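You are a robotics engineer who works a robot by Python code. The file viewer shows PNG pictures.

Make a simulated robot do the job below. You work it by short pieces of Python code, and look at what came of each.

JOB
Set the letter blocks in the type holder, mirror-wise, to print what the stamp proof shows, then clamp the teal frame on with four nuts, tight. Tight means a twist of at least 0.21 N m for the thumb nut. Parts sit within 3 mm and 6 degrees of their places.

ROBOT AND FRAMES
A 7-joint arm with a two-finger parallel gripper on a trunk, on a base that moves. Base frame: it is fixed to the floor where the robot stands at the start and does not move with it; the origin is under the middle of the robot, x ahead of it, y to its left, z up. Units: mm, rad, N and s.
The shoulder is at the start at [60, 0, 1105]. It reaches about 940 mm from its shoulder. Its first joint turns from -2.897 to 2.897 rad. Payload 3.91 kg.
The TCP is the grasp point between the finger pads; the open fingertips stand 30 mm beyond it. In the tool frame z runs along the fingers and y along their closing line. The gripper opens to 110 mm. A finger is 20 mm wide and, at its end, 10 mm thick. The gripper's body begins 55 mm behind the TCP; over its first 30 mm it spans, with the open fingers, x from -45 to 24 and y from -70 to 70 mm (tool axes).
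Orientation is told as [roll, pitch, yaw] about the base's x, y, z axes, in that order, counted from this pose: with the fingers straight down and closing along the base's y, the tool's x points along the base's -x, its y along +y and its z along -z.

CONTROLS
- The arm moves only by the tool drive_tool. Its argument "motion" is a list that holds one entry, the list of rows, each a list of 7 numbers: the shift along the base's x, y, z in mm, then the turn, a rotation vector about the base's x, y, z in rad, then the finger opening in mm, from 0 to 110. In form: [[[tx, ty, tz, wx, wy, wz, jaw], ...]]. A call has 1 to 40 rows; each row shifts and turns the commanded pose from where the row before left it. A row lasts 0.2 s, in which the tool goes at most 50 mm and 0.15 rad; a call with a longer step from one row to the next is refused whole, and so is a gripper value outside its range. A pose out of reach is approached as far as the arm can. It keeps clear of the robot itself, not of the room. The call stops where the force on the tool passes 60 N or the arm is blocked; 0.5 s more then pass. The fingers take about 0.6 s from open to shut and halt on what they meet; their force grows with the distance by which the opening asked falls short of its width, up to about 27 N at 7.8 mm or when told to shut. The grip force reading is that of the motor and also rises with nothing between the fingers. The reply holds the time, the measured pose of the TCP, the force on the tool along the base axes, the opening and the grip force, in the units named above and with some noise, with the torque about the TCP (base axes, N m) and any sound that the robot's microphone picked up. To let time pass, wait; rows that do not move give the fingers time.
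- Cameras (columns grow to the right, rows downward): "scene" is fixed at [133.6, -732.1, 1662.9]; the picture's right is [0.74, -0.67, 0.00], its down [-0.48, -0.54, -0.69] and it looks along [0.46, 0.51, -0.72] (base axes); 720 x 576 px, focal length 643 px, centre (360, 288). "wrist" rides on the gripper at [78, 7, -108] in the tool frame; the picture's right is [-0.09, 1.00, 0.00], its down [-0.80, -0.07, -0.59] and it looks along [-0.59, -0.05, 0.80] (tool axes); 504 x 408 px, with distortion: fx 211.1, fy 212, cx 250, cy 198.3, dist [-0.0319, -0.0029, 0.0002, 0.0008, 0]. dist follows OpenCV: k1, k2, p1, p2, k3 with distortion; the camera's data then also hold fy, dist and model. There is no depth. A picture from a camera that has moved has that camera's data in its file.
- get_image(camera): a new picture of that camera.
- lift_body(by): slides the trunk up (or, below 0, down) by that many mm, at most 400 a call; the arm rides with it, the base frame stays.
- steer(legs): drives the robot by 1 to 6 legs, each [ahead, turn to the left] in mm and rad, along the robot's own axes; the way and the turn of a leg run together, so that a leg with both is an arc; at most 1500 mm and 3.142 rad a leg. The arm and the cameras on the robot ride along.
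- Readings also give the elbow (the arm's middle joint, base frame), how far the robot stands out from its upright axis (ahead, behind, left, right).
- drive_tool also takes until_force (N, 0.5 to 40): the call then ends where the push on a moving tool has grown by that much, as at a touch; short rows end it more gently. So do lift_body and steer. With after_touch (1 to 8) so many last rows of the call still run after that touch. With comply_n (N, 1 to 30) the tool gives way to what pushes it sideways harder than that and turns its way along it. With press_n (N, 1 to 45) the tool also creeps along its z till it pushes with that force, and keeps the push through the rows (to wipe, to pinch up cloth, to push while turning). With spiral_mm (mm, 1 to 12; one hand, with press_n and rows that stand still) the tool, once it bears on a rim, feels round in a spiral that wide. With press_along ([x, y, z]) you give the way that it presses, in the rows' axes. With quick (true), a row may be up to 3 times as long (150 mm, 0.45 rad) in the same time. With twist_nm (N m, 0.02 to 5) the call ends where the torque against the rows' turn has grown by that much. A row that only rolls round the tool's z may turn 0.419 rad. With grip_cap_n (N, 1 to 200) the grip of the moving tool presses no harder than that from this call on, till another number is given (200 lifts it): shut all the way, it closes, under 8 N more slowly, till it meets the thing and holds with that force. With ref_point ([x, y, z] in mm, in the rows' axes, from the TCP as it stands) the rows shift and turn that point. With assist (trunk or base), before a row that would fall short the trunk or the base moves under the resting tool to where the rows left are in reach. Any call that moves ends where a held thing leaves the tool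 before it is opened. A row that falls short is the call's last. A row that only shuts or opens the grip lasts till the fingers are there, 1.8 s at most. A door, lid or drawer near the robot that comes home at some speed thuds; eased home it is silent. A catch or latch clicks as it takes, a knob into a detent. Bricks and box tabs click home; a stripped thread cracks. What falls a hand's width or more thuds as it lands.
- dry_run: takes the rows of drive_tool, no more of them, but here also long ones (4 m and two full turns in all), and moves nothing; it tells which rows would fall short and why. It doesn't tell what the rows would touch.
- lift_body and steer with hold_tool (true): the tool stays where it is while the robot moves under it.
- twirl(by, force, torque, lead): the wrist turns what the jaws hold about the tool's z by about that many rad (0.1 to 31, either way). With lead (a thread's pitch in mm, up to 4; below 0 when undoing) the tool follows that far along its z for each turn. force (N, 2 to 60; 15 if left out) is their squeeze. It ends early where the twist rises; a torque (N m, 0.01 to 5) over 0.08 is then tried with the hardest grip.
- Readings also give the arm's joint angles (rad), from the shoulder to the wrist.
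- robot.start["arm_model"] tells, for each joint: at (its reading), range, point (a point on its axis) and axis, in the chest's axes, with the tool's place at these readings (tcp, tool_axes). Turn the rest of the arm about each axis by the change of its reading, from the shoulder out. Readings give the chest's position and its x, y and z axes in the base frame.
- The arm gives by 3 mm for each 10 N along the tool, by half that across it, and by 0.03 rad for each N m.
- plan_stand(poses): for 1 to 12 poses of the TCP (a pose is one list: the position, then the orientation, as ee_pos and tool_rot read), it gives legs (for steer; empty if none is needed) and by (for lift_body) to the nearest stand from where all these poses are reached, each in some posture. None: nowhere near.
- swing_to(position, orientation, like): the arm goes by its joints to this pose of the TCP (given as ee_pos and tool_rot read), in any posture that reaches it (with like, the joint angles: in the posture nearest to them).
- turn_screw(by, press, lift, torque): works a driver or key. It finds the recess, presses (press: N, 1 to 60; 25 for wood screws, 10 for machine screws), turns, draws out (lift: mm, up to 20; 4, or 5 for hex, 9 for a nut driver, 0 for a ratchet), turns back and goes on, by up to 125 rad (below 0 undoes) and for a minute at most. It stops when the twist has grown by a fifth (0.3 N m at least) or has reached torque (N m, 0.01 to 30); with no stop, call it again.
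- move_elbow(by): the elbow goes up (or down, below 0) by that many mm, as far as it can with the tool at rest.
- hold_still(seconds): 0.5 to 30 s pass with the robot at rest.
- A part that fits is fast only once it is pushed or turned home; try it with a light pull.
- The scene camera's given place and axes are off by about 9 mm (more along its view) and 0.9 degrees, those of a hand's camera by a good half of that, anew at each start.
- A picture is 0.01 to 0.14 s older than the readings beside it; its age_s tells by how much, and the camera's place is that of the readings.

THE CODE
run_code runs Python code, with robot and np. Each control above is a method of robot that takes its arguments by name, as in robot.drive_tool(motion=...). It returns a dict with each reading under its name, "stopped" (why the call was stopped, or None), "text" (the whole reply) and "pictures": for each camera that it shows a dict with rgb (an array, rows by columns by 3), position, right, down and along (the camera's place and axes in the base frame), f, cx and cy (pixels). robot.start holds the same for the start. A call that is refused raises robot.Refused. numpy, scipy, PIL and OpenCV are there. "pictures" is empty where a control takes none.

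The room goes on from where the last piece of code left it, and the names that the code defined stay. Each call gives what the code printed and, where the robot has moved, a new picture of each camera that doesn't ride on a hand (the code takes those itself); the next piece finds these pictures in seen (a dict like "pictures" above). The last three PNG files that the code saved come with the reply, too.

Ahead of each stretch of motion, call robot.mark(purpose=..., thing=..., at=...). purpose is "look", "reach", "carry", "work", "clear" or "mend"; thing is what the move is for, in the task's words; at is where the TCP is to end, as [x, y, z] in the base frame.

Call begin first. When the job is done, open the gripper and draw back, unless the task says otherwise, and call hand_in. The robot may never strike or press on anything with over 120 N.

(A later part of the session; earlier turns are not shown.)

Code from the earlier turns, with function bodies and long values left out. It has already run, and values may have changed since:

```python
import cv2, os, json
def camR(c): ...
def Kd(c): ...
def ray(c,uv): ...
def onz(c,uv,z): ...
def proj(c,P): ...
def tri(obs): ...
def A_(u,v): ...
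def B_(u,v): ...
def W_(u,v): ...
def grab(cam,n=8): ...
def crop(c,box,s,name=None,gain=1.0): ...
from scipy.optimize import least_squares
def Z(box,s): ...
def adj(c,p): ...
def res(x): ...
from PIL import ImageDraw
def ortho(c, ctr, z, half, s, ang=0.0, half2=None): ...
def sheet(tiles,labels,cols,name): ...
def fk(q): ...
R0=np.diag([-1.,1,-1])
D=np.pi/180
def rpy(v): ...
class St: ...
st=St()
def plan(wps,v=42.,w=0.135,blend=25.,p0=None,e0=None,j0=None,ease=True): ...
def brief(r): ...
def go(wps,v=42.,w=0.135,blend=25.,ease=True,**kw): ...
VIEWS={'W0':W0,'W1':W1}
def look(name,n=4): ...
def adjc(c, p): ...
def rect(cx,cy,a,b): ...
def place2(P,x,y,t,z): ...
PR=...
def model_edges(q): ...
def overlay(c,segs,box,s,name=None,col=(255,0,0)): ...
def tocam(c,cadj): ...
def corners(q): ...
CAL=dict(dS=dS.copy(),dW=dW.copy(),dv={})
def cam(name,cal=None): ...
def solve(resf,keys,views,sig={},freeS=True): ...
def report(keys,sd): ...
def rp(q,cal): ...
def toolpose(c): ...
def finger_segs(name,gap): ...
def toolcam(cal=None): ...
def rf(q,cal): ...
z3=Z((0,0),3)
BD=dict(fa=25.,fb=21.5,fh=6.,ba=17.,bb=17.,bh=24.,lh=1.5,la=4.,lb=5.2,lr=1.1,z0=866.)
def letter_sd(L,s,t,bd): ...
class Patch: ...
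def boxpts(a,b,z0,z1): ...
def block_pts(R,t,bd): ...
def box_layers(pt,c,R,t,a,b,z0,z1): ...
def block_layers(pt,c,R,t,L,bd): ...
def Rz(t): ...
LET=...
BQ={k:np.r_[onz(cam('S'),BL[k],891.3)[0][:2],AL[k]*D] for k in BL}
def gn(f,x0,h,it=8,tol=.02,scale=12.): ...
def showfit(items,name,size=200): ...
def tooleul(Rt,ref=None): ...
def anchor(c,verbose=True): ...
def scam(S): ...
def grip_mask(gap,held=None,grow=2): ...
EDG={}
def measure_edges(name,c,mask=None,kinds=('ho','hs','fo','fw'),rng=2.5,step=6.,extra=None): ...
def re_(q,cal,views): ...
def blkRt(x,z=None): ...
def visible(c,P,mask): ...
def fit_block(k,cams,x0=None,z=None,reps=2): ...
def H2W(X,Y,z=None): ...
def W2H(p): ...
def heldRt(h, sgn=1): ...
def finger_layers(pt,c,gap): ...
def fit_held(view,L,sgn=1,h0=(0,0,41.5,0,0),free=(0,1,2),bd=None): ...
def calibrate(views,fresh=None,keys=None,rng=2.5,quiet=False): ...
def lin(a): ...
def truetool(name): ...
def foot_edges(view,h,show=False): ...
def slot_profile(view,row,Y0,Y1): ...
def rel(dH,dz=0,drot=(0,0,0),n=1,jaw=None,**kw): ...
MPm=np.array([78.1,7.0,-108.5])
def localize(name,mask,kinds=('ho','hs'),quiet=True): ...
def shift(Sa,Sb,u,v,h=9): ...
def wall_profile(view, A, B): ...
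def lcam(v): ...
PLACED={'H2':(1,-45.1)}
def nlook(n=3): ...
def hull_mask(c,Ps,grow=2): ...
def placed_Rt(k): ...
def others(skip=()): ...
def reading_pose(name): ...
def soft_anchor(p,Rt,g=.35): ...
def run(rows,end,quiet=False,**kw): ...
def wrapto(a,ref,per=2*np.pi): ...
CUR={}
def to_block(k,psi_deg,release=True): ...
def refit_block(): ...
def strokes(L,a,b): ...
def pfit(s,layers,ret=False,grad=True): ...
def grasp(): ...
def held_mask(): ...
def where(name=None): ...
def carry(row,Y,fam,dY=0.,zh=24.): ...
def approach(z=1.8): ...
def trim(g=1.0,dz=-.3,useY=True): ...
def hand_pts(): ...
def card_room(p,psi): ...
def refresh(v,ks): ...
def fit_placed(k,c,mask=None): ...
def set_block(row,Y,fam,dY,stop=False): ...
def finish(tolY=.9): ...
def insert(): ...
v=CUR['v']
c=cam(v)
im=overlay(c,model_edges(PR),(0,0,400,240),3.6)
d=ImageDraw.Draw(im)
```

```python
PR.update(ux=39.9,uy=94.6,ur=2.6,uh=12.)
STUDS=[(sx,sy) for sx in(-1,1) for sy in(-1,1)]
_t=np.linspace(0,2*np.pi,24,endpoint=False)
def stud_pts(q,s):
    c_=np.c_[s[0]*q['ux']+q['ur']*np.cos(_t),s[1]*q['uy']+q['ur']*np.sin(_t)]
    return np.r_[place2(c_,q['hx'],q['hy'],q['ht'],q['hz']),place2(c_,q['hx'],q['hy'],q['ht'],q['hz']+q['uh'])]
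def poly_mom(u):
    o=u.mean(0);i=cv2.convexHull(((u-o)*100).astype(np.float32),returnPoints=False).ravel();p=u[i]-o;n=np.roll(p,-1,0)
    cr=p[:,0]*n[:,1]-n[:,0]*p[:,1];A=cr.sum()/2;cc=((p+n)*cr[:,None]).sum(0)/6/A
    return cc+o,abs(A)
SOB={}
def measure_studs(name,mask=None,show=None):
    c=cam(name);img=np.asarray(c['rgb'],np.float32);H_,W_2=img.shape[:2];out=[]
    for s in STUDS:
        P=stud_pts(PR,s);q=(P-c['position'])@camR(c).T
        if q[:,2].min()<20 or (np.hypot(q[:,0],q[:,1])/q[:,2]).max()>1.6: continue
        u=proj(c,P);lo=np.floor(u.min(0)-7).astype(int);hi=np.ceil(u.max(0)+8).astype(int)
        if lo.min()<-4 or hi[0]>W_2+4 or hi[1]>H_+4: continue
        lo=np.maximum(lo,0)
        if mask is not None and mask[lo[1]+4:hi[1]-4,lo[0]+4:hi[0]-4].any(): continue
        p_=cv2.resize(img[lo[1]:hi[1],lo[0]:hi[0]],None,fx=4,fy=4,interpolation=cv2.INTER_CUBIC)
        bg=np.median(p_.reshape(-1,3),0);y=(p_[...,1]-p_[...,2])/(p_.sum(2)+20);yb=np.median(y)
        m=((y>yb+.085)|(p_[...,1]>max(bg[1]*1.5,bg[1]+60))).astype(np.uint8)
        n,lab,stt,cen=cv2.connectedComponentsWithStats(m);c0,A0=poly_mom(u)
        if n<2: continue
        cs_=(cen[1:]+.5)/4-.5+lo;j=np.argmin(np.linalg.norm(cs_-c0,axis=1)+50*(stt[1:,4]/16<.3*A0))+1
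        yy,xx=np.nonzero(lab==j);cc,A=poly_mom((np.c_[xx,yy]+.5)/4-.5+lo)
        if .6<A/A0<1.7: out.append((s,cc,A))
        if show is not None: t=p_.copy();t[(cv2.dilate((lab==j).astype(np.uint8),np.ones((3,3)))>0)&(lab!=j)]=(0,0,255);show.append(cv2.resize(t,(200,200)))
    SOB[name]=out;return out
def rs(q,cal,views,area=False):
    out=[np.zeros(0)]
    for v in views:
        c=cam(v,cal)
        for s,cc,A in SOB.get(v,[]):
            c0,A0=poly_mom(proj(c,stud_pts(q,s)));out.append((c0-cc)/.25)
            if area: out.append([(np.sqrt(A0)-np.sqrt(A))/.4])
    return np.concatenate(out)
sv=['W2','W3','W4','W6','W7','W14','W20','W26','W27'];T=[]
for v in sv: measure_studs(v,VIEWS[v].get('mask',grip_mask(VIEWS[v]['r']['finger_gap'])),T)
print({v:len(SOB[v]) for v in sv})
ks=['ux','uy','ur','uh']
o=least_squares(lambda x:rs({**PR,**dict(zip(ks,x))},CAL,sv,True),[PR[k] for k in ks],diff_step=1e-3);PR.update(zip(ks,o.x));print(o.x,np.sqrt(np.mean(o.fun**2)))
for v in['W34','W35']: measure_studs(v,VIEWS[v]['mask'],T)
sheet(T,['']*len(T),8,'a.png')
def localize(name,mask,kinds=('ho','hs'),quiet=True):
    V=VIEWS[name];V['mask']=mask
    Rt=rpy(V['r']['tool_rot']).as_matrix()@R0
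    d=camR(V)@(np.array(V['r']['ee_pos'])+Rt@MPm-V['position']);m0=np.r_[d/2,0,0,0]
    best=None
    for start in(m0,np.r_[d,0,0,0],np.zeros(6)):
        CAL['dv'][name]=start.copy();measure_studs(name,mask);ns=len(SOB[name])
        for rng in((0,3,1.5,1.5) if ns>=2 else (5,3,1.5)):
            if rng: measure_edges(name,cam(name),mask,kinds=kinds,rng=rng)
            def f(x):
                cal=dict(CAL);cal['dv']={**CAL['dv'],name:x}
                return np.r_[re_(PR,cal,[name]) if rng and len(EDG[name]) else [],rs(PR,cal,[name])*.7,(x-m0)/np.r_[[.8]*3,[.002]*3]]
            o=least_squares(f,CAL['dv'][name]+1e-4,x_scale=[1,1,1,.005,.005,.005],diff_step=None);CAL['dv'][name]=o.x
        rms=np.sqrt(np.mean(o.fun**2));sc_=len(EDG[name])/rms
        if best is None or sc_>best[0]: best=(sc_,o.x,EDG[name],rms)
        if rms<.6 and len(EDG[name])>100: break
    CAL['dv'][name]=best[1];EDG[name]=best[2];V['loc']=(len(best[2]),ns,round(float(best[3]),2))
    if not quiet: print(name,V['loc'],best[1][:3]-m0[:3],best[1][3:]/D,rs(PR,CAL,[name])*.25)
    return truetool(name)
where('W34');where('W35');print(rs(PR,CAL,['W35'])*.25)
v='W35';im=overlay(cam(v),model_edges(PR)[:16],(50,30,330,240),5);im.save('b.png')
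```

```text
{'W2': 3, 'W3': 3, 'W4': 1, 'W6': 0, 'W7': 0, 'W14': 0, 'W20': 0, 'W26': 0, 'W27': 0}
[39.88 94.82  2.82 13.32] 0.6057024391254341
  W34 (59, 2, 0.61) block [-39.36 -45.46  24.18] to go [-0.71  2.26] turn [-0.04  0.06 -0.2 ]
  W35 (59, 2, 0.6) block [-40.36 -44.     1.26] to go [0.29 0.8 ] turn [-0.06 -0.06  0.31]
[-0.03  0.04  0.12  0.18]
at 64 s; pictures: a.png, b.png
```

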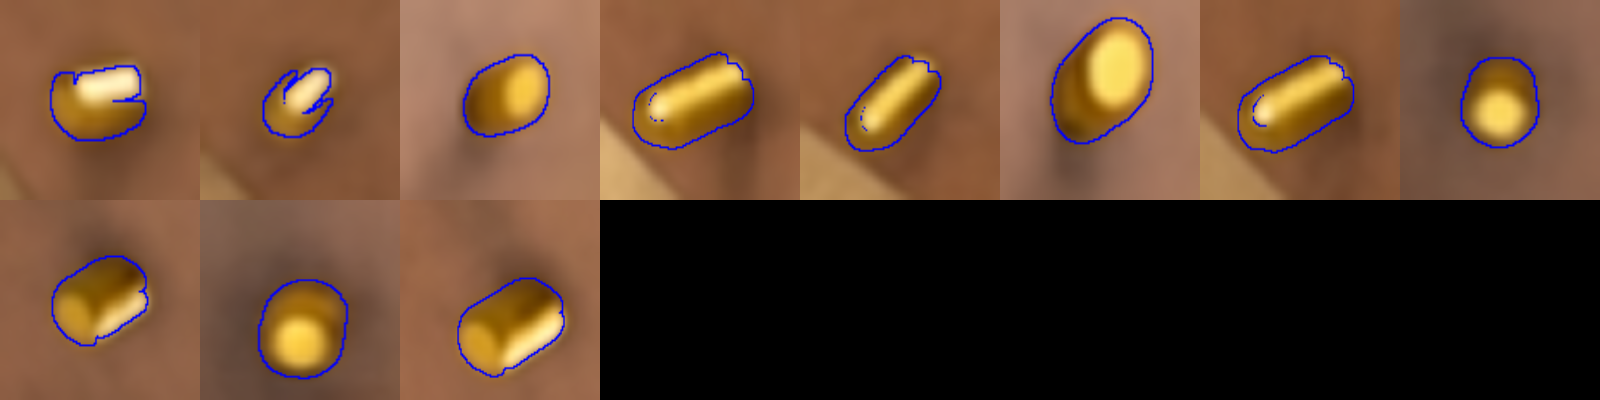

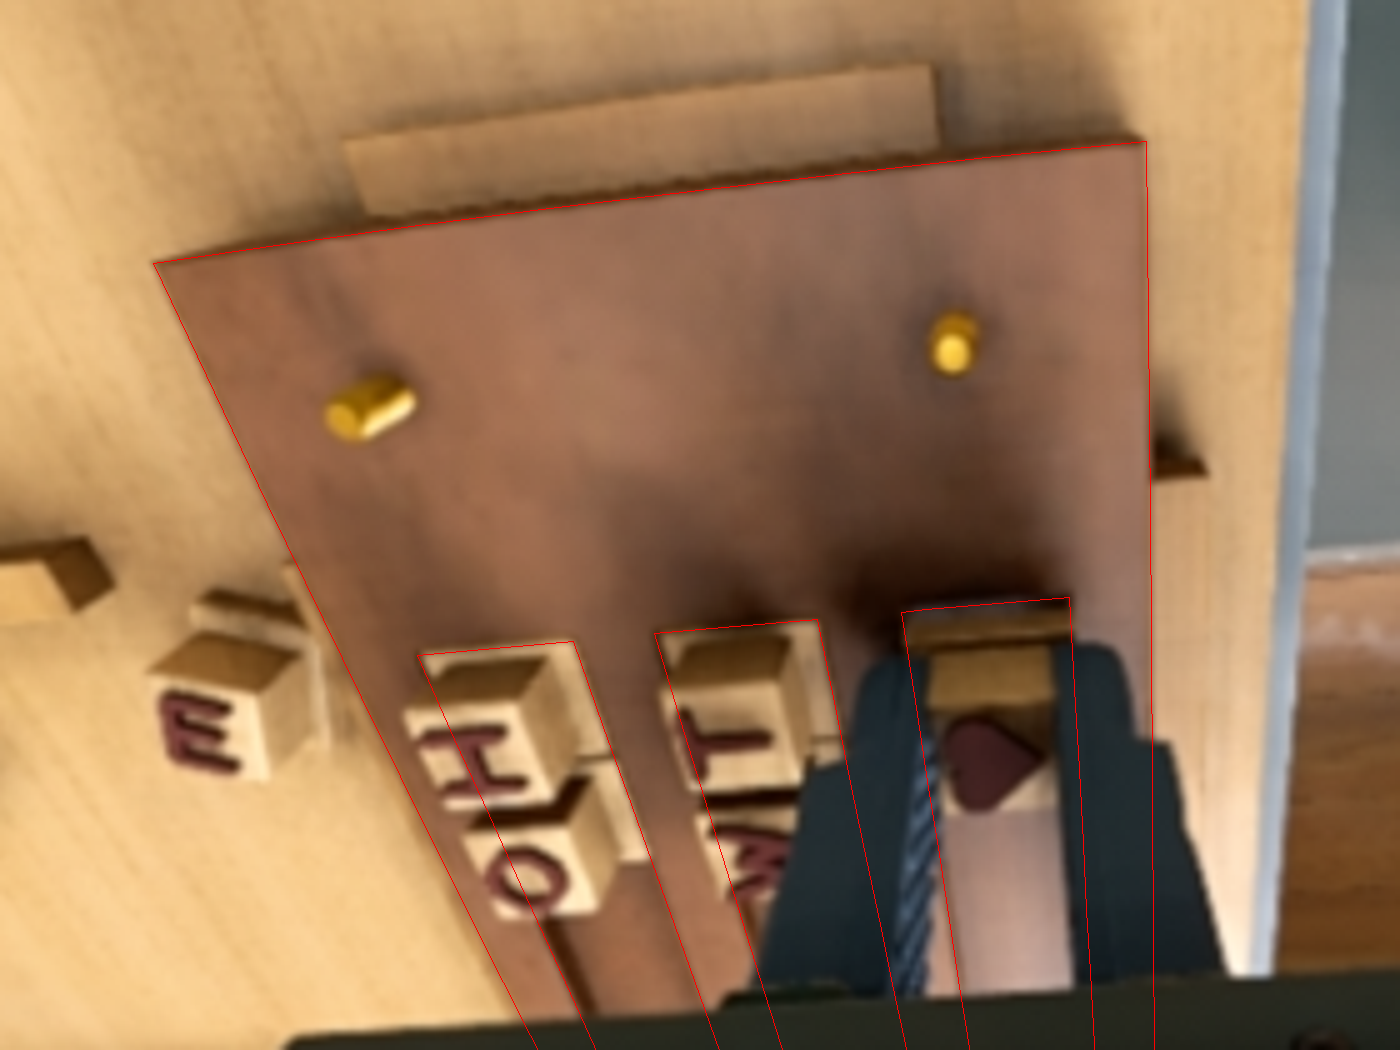

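```python
SX=-0.12;where('W35')
print(insert(),PLACED)
crop(VIEWS[CUR['v']],(150,80,350,230),6,'a.png')
if CUR['in']:
    v=to_block('h2',25)
    crop(VIEWS[v],(0,0,504,260),3,'b.png');print(CUR['ok'],CUR['sgn'])
```

```text
W35 (59, 2, 0.6) block [-40.36 -44.     1.26] to go [0.37 0.8 ] turn [-0.06 -0.06  0.31]
  ee [488.2, -271.8, 918.7] rot [0.001, -0.002, 1.35] F [-0.2, -1.3, 0.0] T [0.0, 0.01, 0.01] gap 16.8 grip 25.0 stop None
  W36 (58, 2, 0.55) block [-39.9  -44.45  -8.41] to go [-0.09  1.25] turn [-0.02 -0.07  0.33]
True {'H2': (1, -44.85), 'O2': (1, -22.2), 'T1': (0, -44.69), 'MW': (0, -22.73), 'h1': (-1, -44.45)}
  ee [701.2, -314.5, 935.5] rot [-0.003, 0.001, 0.443] F [0.6, -1.0, 0.9] T [0.0, 0.03, 0.0] gap 31.9 grip 0.1 stop None
h2 W37 fit [ 702.08 -313.15] 293.7 moved [0.99 1.47] -1.5 rms 15.9
True -1
at 69 s; pictures: scene, a.png, b.png
```

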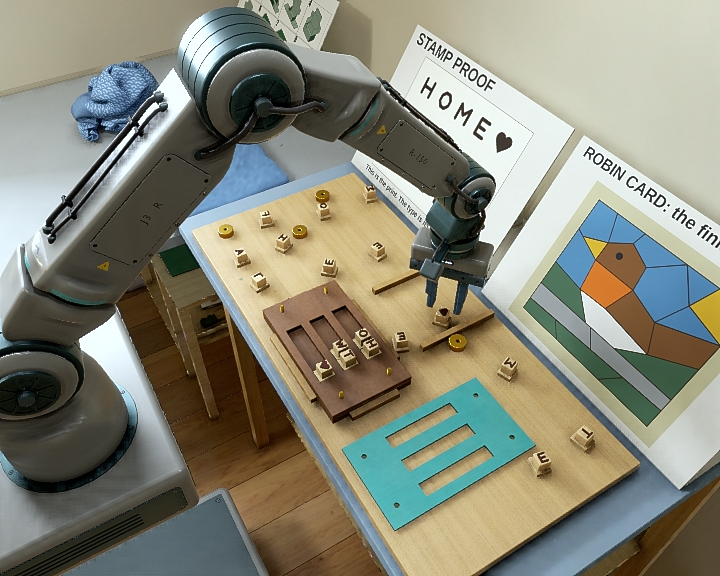

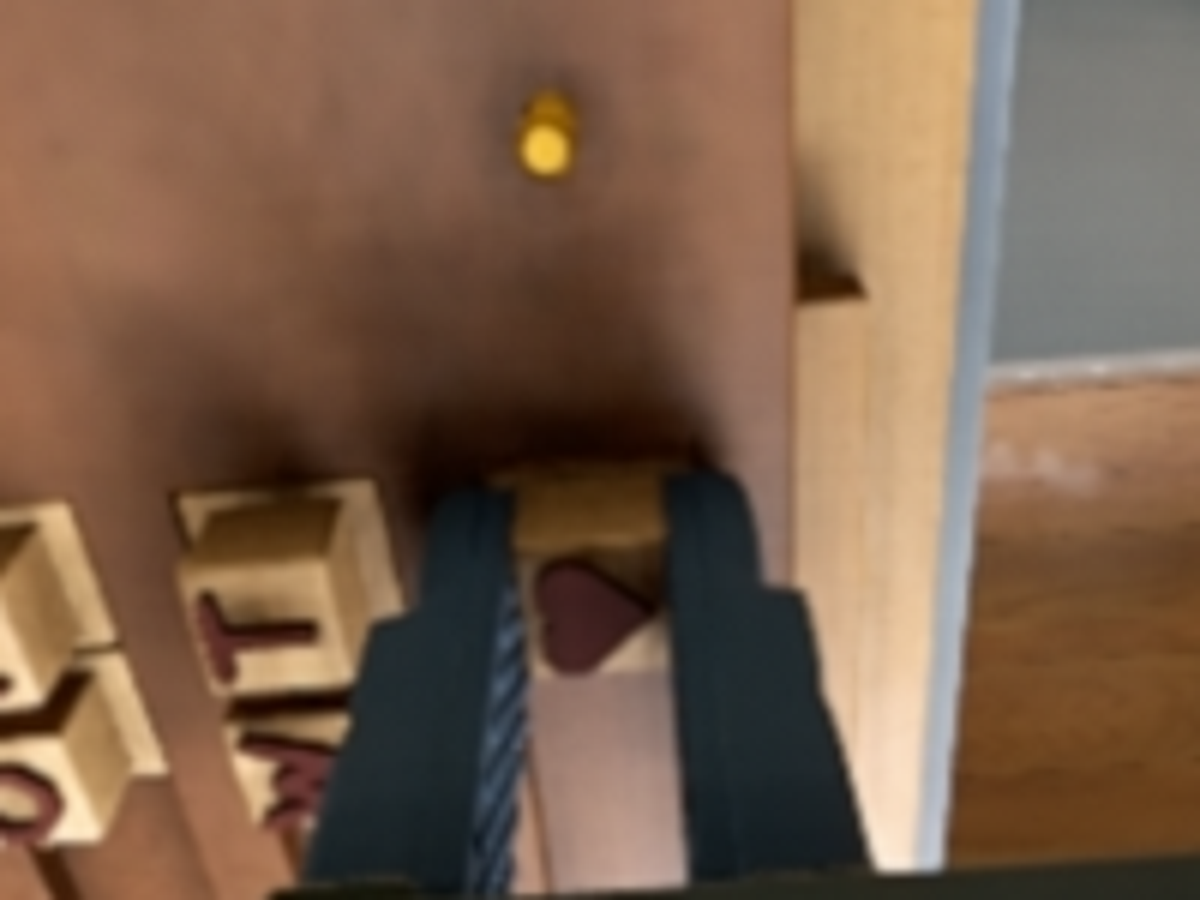

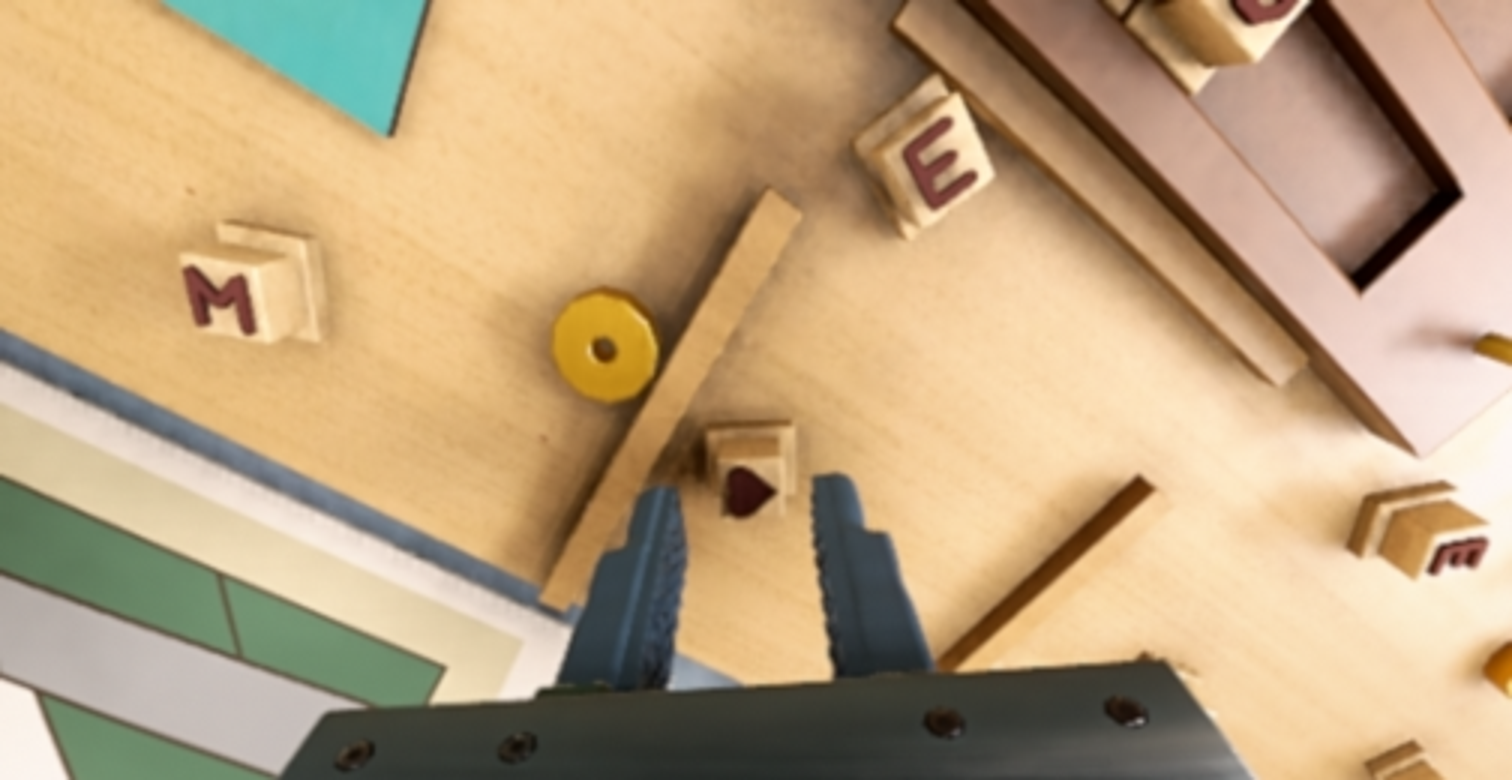

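```python
v=CUR['pre'];c=cam(v);zs=Z((350,260),10)
print(tri([(cam('S'),zs(700,838)),(c,z3(802,215))]),tri([(cam('S'),zs(732,872)),(c,z3(768,188))]))
print(tri([(cam('W4'),z3(422,520)),(c,z3(768,188))]),tri([(cam('W4'),z3(440,508)),(c,z3(802,215))]))
for zr in(873,875,877):
    A,B=onz(c,[z3(802,215),z3(648,478)],zr)[:,:2];t=(B-A)/np.linalg.norm(B-A);n=np.array([-t[1],t[0]]);x=CUR['x']
    Rt=Rz(CUR['psi'])@R0
    print(zr,'block to rail',(x[:2]-A)@n,[ (g,min(((x[:2]+(Rt@[xx,-(g/2+10),0])[:2])-A)@n for xx in(-10,10)).round(1)) for g in(32,26,22)])
```

```text
(array([ 638.29, -324.86,  873.69]), [0.6, 0.6]) (array([ 635.68, -334.26,  876.06]), [0.26, 0.26])
(array([ 635.18, -333.96,  874.78]), [0.4, 0.4]) (array([ 637.41, -324.63,  876.84]), [0.34, 0.34])
873 block to rail 23.826836539788236 [(32, np.float64(-3.0)), (26, np.float64(-0.6)), (22, np.float64(1.0))]
875 block to rail 24.032644823932085 [(32, np.float64(-2.8)), (26, np.float64(-0.4)), (22, np.float64(1.2))]
877 block to rail 24.23845310807597 [(32, np.float64(-2.6)), (26, np.float64(-0.2)), (22, np.float64(1.4))]
at 69 s; pictures: none, as the robot has not moved
```

```python
def grasp(hz0=42.0,op=32):
    k=CUR['k'];x=CUR['x'];p=CUR['ppre'];e=CUR['epre']
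    psi=wrapto(x[2]-np.pi/2,e[2],np.pi);psi=.5*(psi+wrapto(BQ[k][2]-np.pi/2,e[2],np.pi))
    tgt=st.p+np.r_[x[:2]-p[:2],BD['z0']+hz0-p[2]];yaw=st.e[2]+psi-e[2]
    rows,Y=plan([(np.r_[tgt[:2],st.p[2]-8],[0,0,yaw],op),(tgt,[0,0,yaw],op)],v=13,blend=4)
    rows.append([0,0,0,0,0,0,8]);r=run(rows,Y[-1]);assert r['stopped'] is None and 15.5<r['finger_gap']<18.6,r['text']
    v=nlook();pg,Rt=reading_pose(v)
    hz=.4*(pg[2]-BD['z0'])+.6*hz0-.6
    h,er,it=fit_held(v,LET[k],CUR['sgn'],h0=(0,-.3,hz,0,0),free=(0,1));CUR.update(h=h,hit=it,gv=v)
    print(' held',h[:3],round(er,1));soft_anchor(pg,Rt)
def set_block(row,Y,fam,dY,stop=False,tolY=.9,**g):
    assert CUR['ok']
    grasp(**g);carry(row,Y,fam,dY);approach()
    if not stop: finish(tolY)
    crop(VIEWS[CUR['v']],(130,70,370,230),5,'a.png')
refresh(CUR['pre'],['Mr','E3','E2'])
set_block(1,44.8,'B',-1.6,hz0=44.,op=26)
```

```text
refresh Mr [0.95 1.9 ] -0.9 11.7
 refresh E3 [0.95 1.21] -2.6 19.1
 refresh E2 [0.96 1.75] -1.3 20.4
  ee [700.2, -311.7, 906.7] rot [-0.001, 0.004, 0.423] F [0.1, -0.6, -0.6] T [-0.01, 0.0, 0.04] gap 17.2 grip 24.6 stop None
 held [-0.05 -0.15 42.57] 15.0
  ee [586.3, -205.7, 952.3] rot [-0.002, -0.001, 1.356] F [0.3, -0.1, -0.1] T [-0.01, -0.01, 0.01] gap 17.2 grip 24.8 stop None
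  W39 (152, 0, 0.52) block [40.27 41.31 23.07] to go [-0.52  1.89] turn [ 0.05 -0.14 -0.12]
  ee [585.4, -202.9, 930.7] rot [0.0, 0.0, 1.354] F [-0.6, -0.1, 0.4] T [-0.01, -0.03, 0.0] gap 17.2 grip 24.7 stop None
  W40 (152, 0, 0.56) block [39.45 43.22  2.41] to go [ 0.3  -0.02] turn [ 0.2  -0.15 -0.05]
  ee [585.6, -200.3, 919.9] rot [0.0, -0.002, 1.356] F [0.0, -0.9, -0.2] T [-0.02, -0.04, -0.02] gap 17.2 grip 24.1 stop None
  W41 (157, 0, 0.62) block [39.64 44.74 -8.66] to go [ 0.11 -1.54] turn [ 0.15 -0.12 -0.06]
IN {'H2': (1, -44.85), 'O2': (1, -22.2), 'T1': (0, -44.69), 'MW': (0, -22.73), 'h1': (-1, -44.45), 'h2': (1, 44.74)}
at 76 s; pictures: scene, a.png
```

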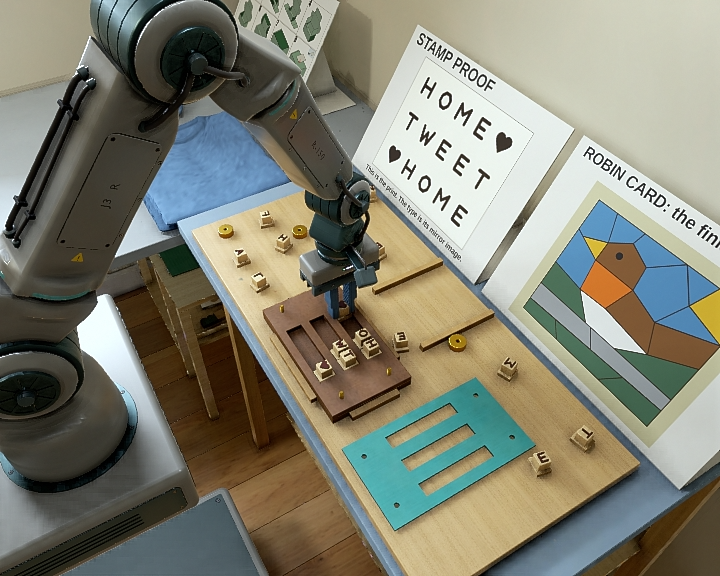

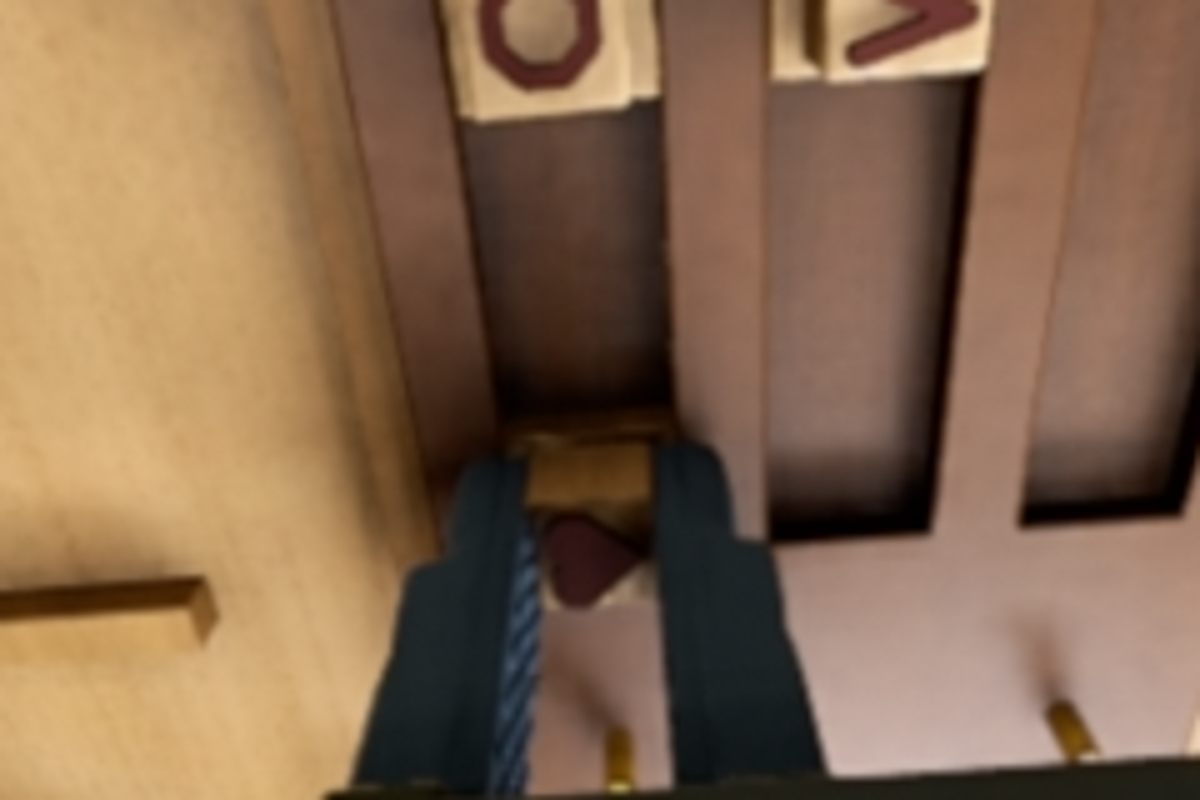

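```python
v=to_block('E4',-25)
crop(VIEWS[v],(0,0,504,260),3,'b.png');print(CUR['ok'],CUR['sgn'])
if CUR['ok']:
    refresh(v,['T2','Mr']);set_block(1,23.1,'B',-1.5)
```

```text
ee [606.7, -571.9, 933.3] rot [0.004, -0.003, -0.429] F [0.0, -0.1, -0.2] T [0.03, 0.02, -0.01] gap 31.3 grip 0.0 stop None
E4 W42 fit [ 606.59 -574.01] -115.4 moved [-0.03 -0.73] -0.7 rms 15.8
True -1
 refresh Mr [-0.73 -2.06] -0.3 16.7
  ee [606.3, -574.0, 906.7] rot [0.003, -0.002, -0.436] F [0.5, 0.2, -0.1] T [0.01, -0.04, -0.02] gap 16.9 grip 21.9 stop None
 held [ 0.04 -0.   41.24] 14.4
  ee [580.3, -224.7, 953.0] rot [-0.004, -0.001, 1.352] F [0.2, -0.2, -0.7] T [0.0, -0.01, 0.0] gap 16.9 grip 22.0 stop None
  W44 (119, 0, 0.53) block [40.18 20.38 25.44] to go [-0.43  1.22] turn [ 0.38 -0.14  0.07]
  ee [582.2, -224.6, 928.4] rot [-0.004, -0.001, 1.35] F [-0.2, 0.0, -0.4] T [-0.01, 0.0, -0.02] gap 16.9 grip 21.6 stop None
  W45 (124, 0, 0.5) block [40.4  20.94  0.97] to go [-0.65  0.66] turn [ 0.41 -0.1   0.18]
  W46 (126, 0, 0.55) block [39.41 21.76  0.38] to go [ 0.34 -0.16] turn [ 0.33 -0.08  0.15]
  ee [581.6, -223.4, 918.6] rot [-0.004, -0.001, 1.352] F [1.0, -0.6, 0.1] T [-0.03, 0.0, 0.0] gap 16.9 grip 22.0 stop stopped in row 6: the force on the tool changed by as much as was asked; 
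  W47 (128, 0, 0.57) block [39.54 23.15 -7.7 ] to go [ 0.21 -1.55] turn [ 0.42 -0.05  0.15]
IN {'H2': (1, -44.85), 'O2': (1, -22.2), 'T1': (0, -44.69), 'MW': (0, -22.73), 'h1': (-1, -44.45), 'h2': (1, 44.74), 'E4': (1, 23.15)}
at 90 s; pictures: scene, b.png, a.png
```

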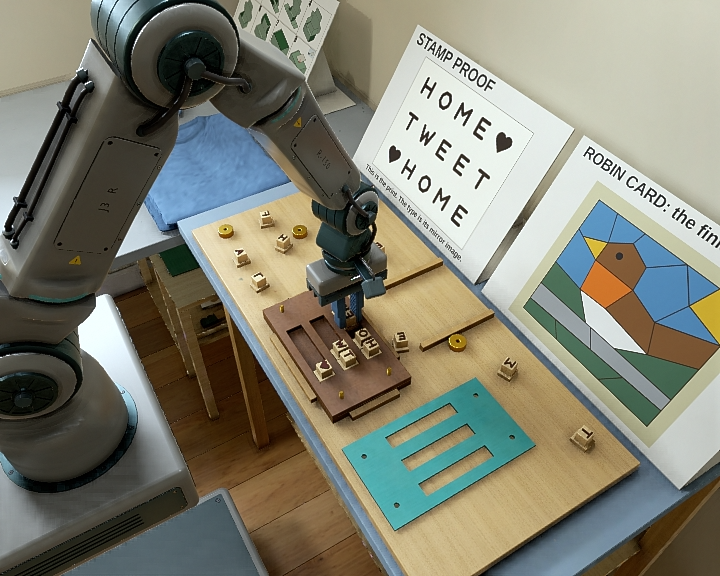

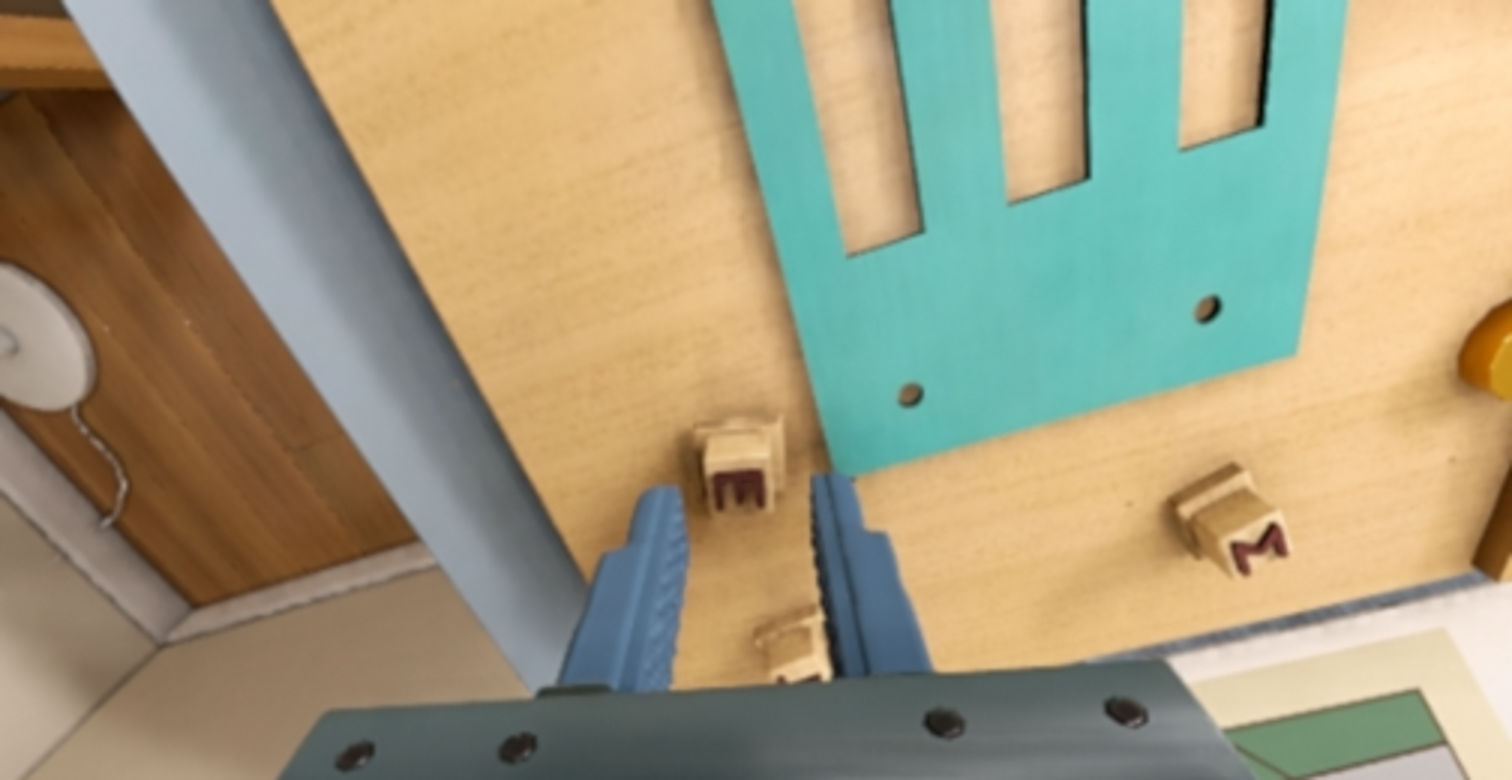

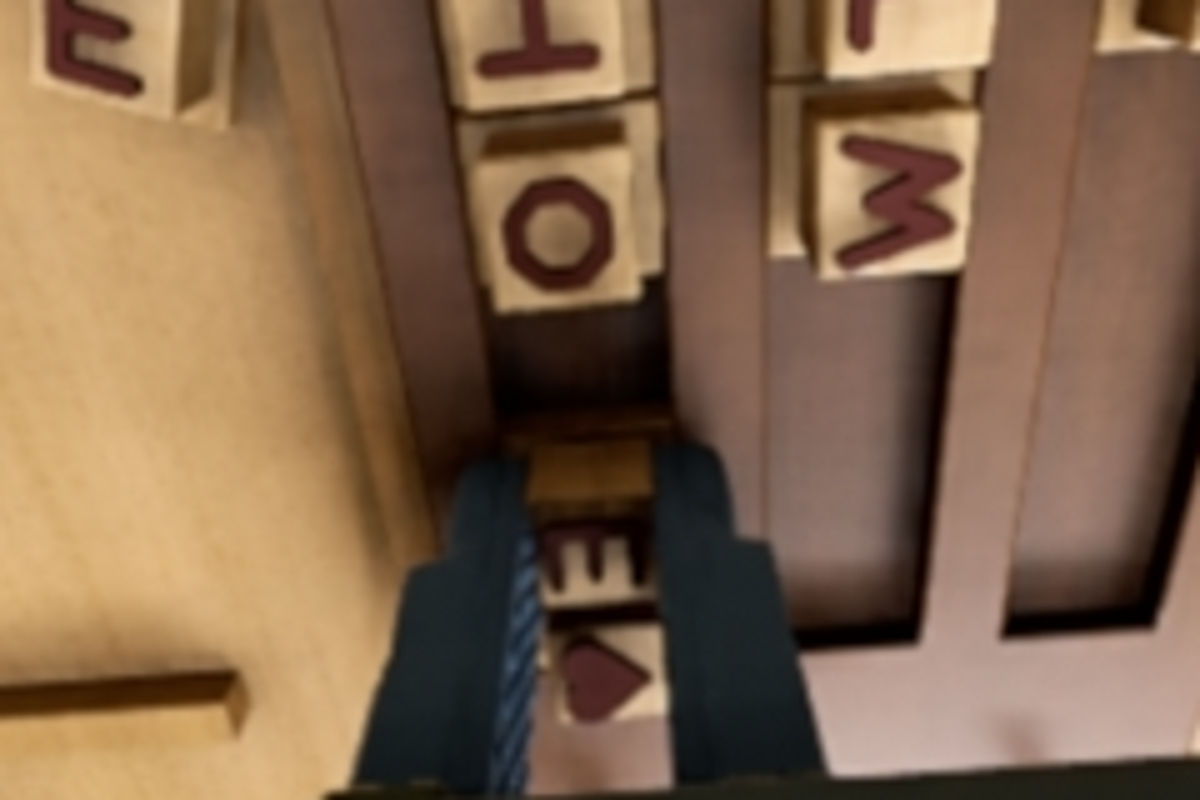

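```python
v=to_block('T2',-2)
crop(VIEWS[v],(0,0,504,260),3,'b.png');print(CUR['ok'],CUR['sgn'])
if CUR['ok']:
    set_block(0,44.9,'B',-1.6)
```

```text
ee [676.8, -590.1, 933.8] rot [0.003, -0.007, -0.044] F [-1.0, -0.8, -0.2] T [0.02, -0.02, -0.02] gap 32.1 grip 0.1 stop None
T2 W48 fit [ 680.21 -591.18] -89.4 moved [ 1.15 -0.4 ] 2.8 rms 14.6
True -1
  ee [681.6, -590.2, 905.6] rot [0.003, 0.004, -0.015] F [1.0, 0.4, 0.2] T [-0.04, 0.02, -0.01] gap 16.8 grip 24.1 stop None
 held [-0.21 -0.08 40.93] 17.5
  ee [546.0, -195.2, 951.7] rot [0.002, -0.001, 1.358] F [-0.9, 0.1, -0.2] T [0.0, -0.03, 0.02] gap 16.8 grip 24.3 stop None
  W50 (135, 0, 0.55) block [-1.02 41.82 24.73] to go [0.9  1.48] turn [-0.02  0.01 -0.11]
  ee [548.3, -195.7, 929.1] rot [0.002, -0.001, 1.358] F [0.1, -0.8, 0.5] T [0.0, -0.01, -0.02] gap 16.8 grip 24.6 stop None
  W51 (133, 0, 0.62) block [ 1.76 43.13  1.81] to go [-1.88  0.17] turn [-0.01  0.03 -0.11]
  W52 (133, 0, 0.58) block [ 0.42 42.91  1.71] to go [-0.54  0.39] turn [ 0.03  0.06 -0.08]
  W53 (130, 0, 0.5) block [-0.97 45.71  0.8 ] to go [ 0.85 -2.41] turn [ 0.01  0.13 -0.07]
  W54 (128, 0, 0.6) block [-0.53 43.49  1.21] to go [ 0.41 -0.19] turn [-0.06  0.13 -0.05]
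  ee [546.8, -194.9, 918.4] rot [0.0, -0.001, 1.356] F [-0.5, -0.1, 3.2] T [-0.04, 0.01, 0.0] gap 16.8 grip 24.3 stop None
  W55 (131, 0, 0.58) block [ 0.03 44.68 -8.48] to go [-0.15 -1.38] turn [ 0.06  0.11 -0.01]
IN {'H2': (1, -44.85), 'O2': (1, -22.2), 'T1': (0, -44.69), 'MW': (0, -22.73), 'h1': (-1, -44.45), 'h2': (1, 44.74), 'E4': (1, 23.15), 'T2': (0, 44.68)}
at 103 s; pictures: scene, b.png, a.png
```

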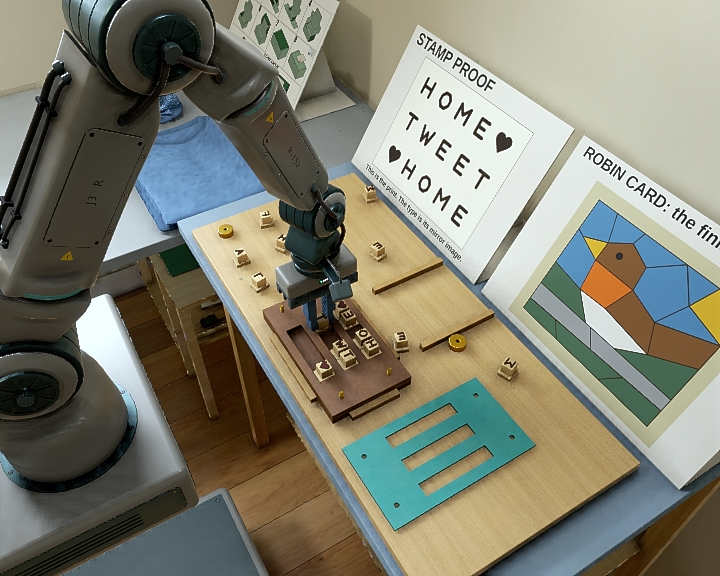

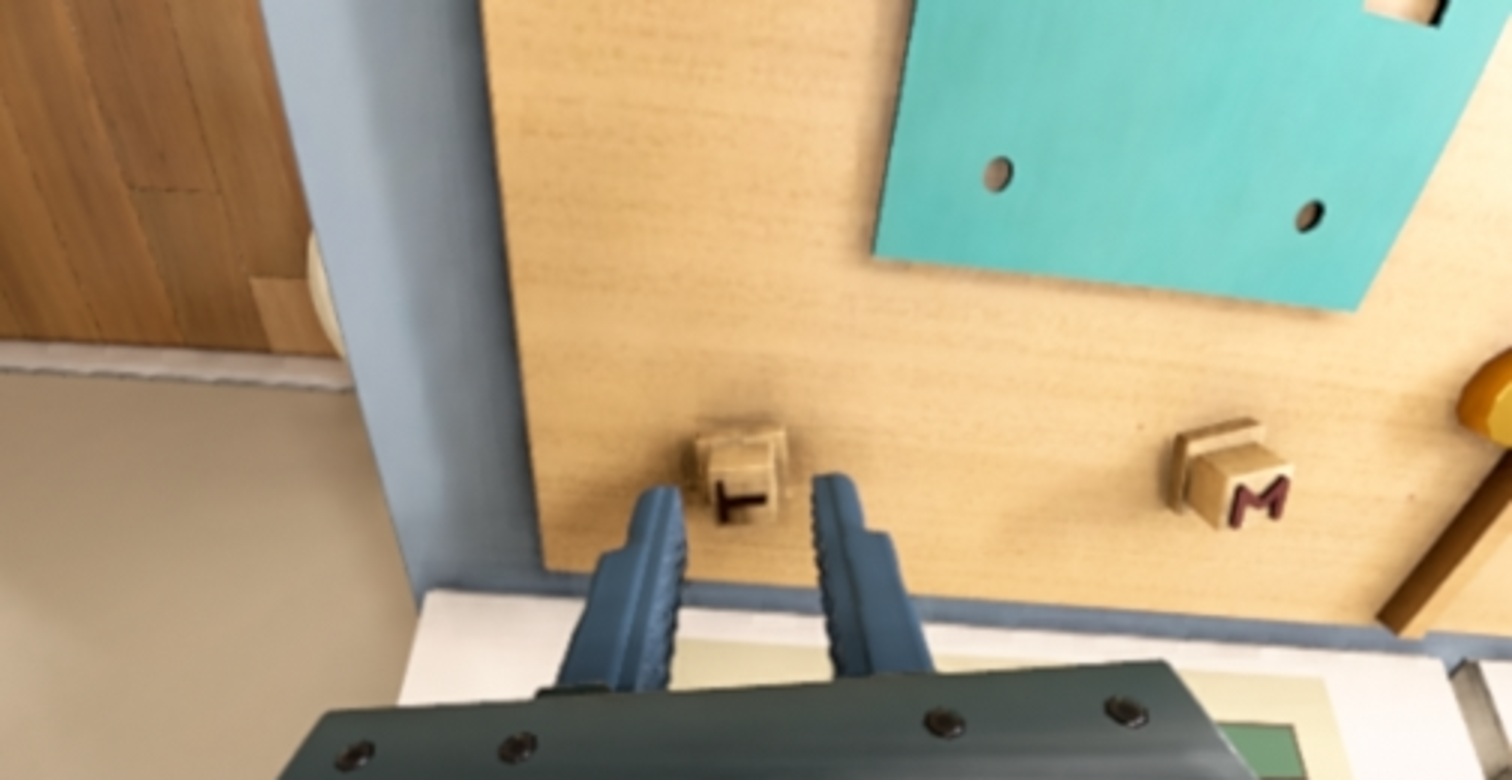

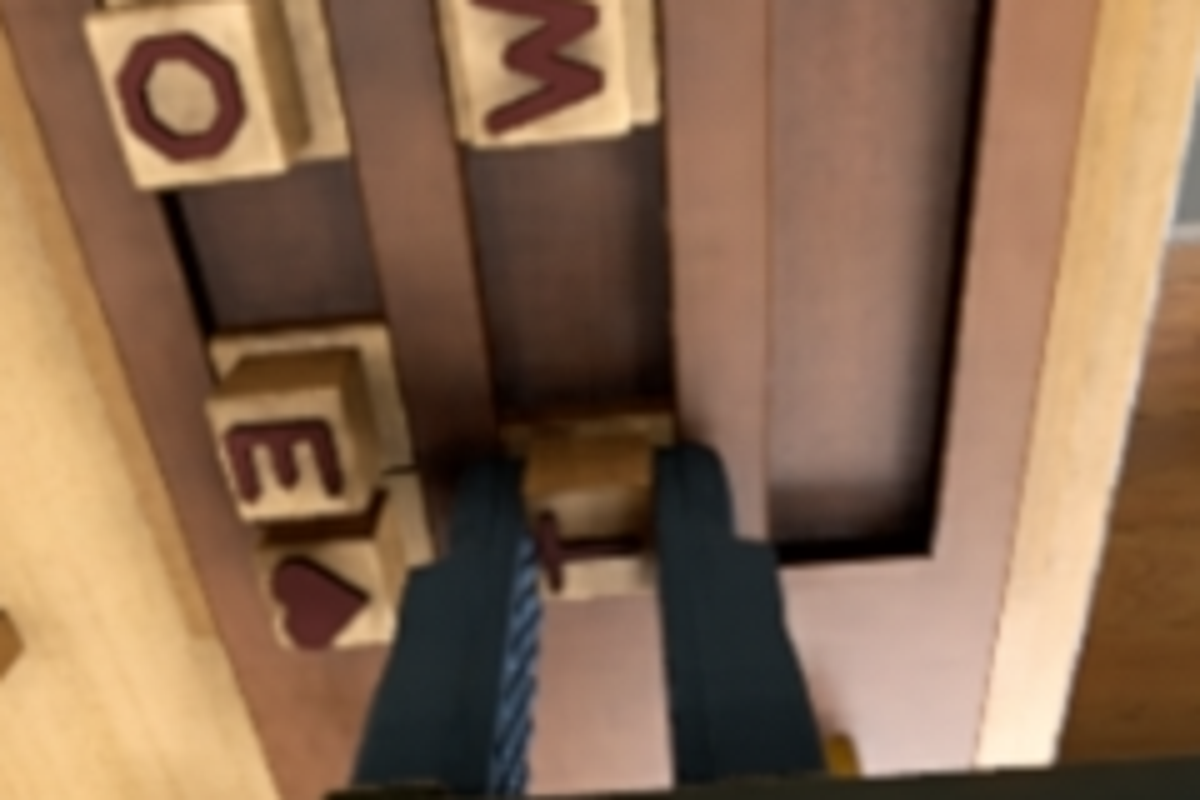

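```python
for v in['W50','W51','W52','W53','W54','W55']:
    print(v,'vis',W2H(truetool(v)[0]),'ee',W2H(VIEWS[v]['r']['ee_pos']),'cam',W2H(toolpose(VIEWS[v])[0]),[ (k,fit_placed(k,cam(v),grip_mask(17))[0].round(1).tolist()) for k in['O2','E4']])
im=overlay(cam('W55'),model_edges(PR)[:16],(100,0,400,230),4.5);im.save('a.png')
```

```text
W50 vis [-1.3  41.6  65.66] ee [-1.47 44.02 66.48] cam [-3.09 44.07 66.91] [('O2', [-0.7, -21.5, 0.5]), ('E4', [-0.8, 22.4, 0.7])]
W51 vis [ 1.47 42.9  42.74] ee [ 0.88 44.02 43.88] cam [ 1.64 45.71 44.09] [('O2', [-0.7, -21.4, 0.9]), ('E4', [-0.8, 22.5, 0.4])]
W52 vis [ 0.1  42.65 42.64] ee [-1.13 43.89 43.38] cam [-1.19 45.06 42.85] [('O2', [-0.7, -21.4, 0.7]), ('E4', [-0.8, 22.5, 0.5])]
W53 vis [-1.28 45.4  41.74] ee [-1.68 45.   42.08] cam [-2.53 45.39 42.35] [('O2', [-0.4, -21.8, -0.1]), ('E4', [-0.8, 25.6, 0.6])]
W54 vis [-0.79 43.18 42.14] ee [-2.15 42.44 42.18] cam [-1.44 43.49 43.03] [('O2', [-0.4, -22.1, 0.4]), ('E4', [-0.7, 25.1, 0.2])]
W55 vis [-0.31 44.38 32.45] ee [-0.75 44.49 33.18] cam [-1.19 43.92 33.06] [('O2', [-0.4, -22.2, 0.0]), ('E4', [-0.7, 25.2, 0.5])]
at 103 s; pictures: a.png
```

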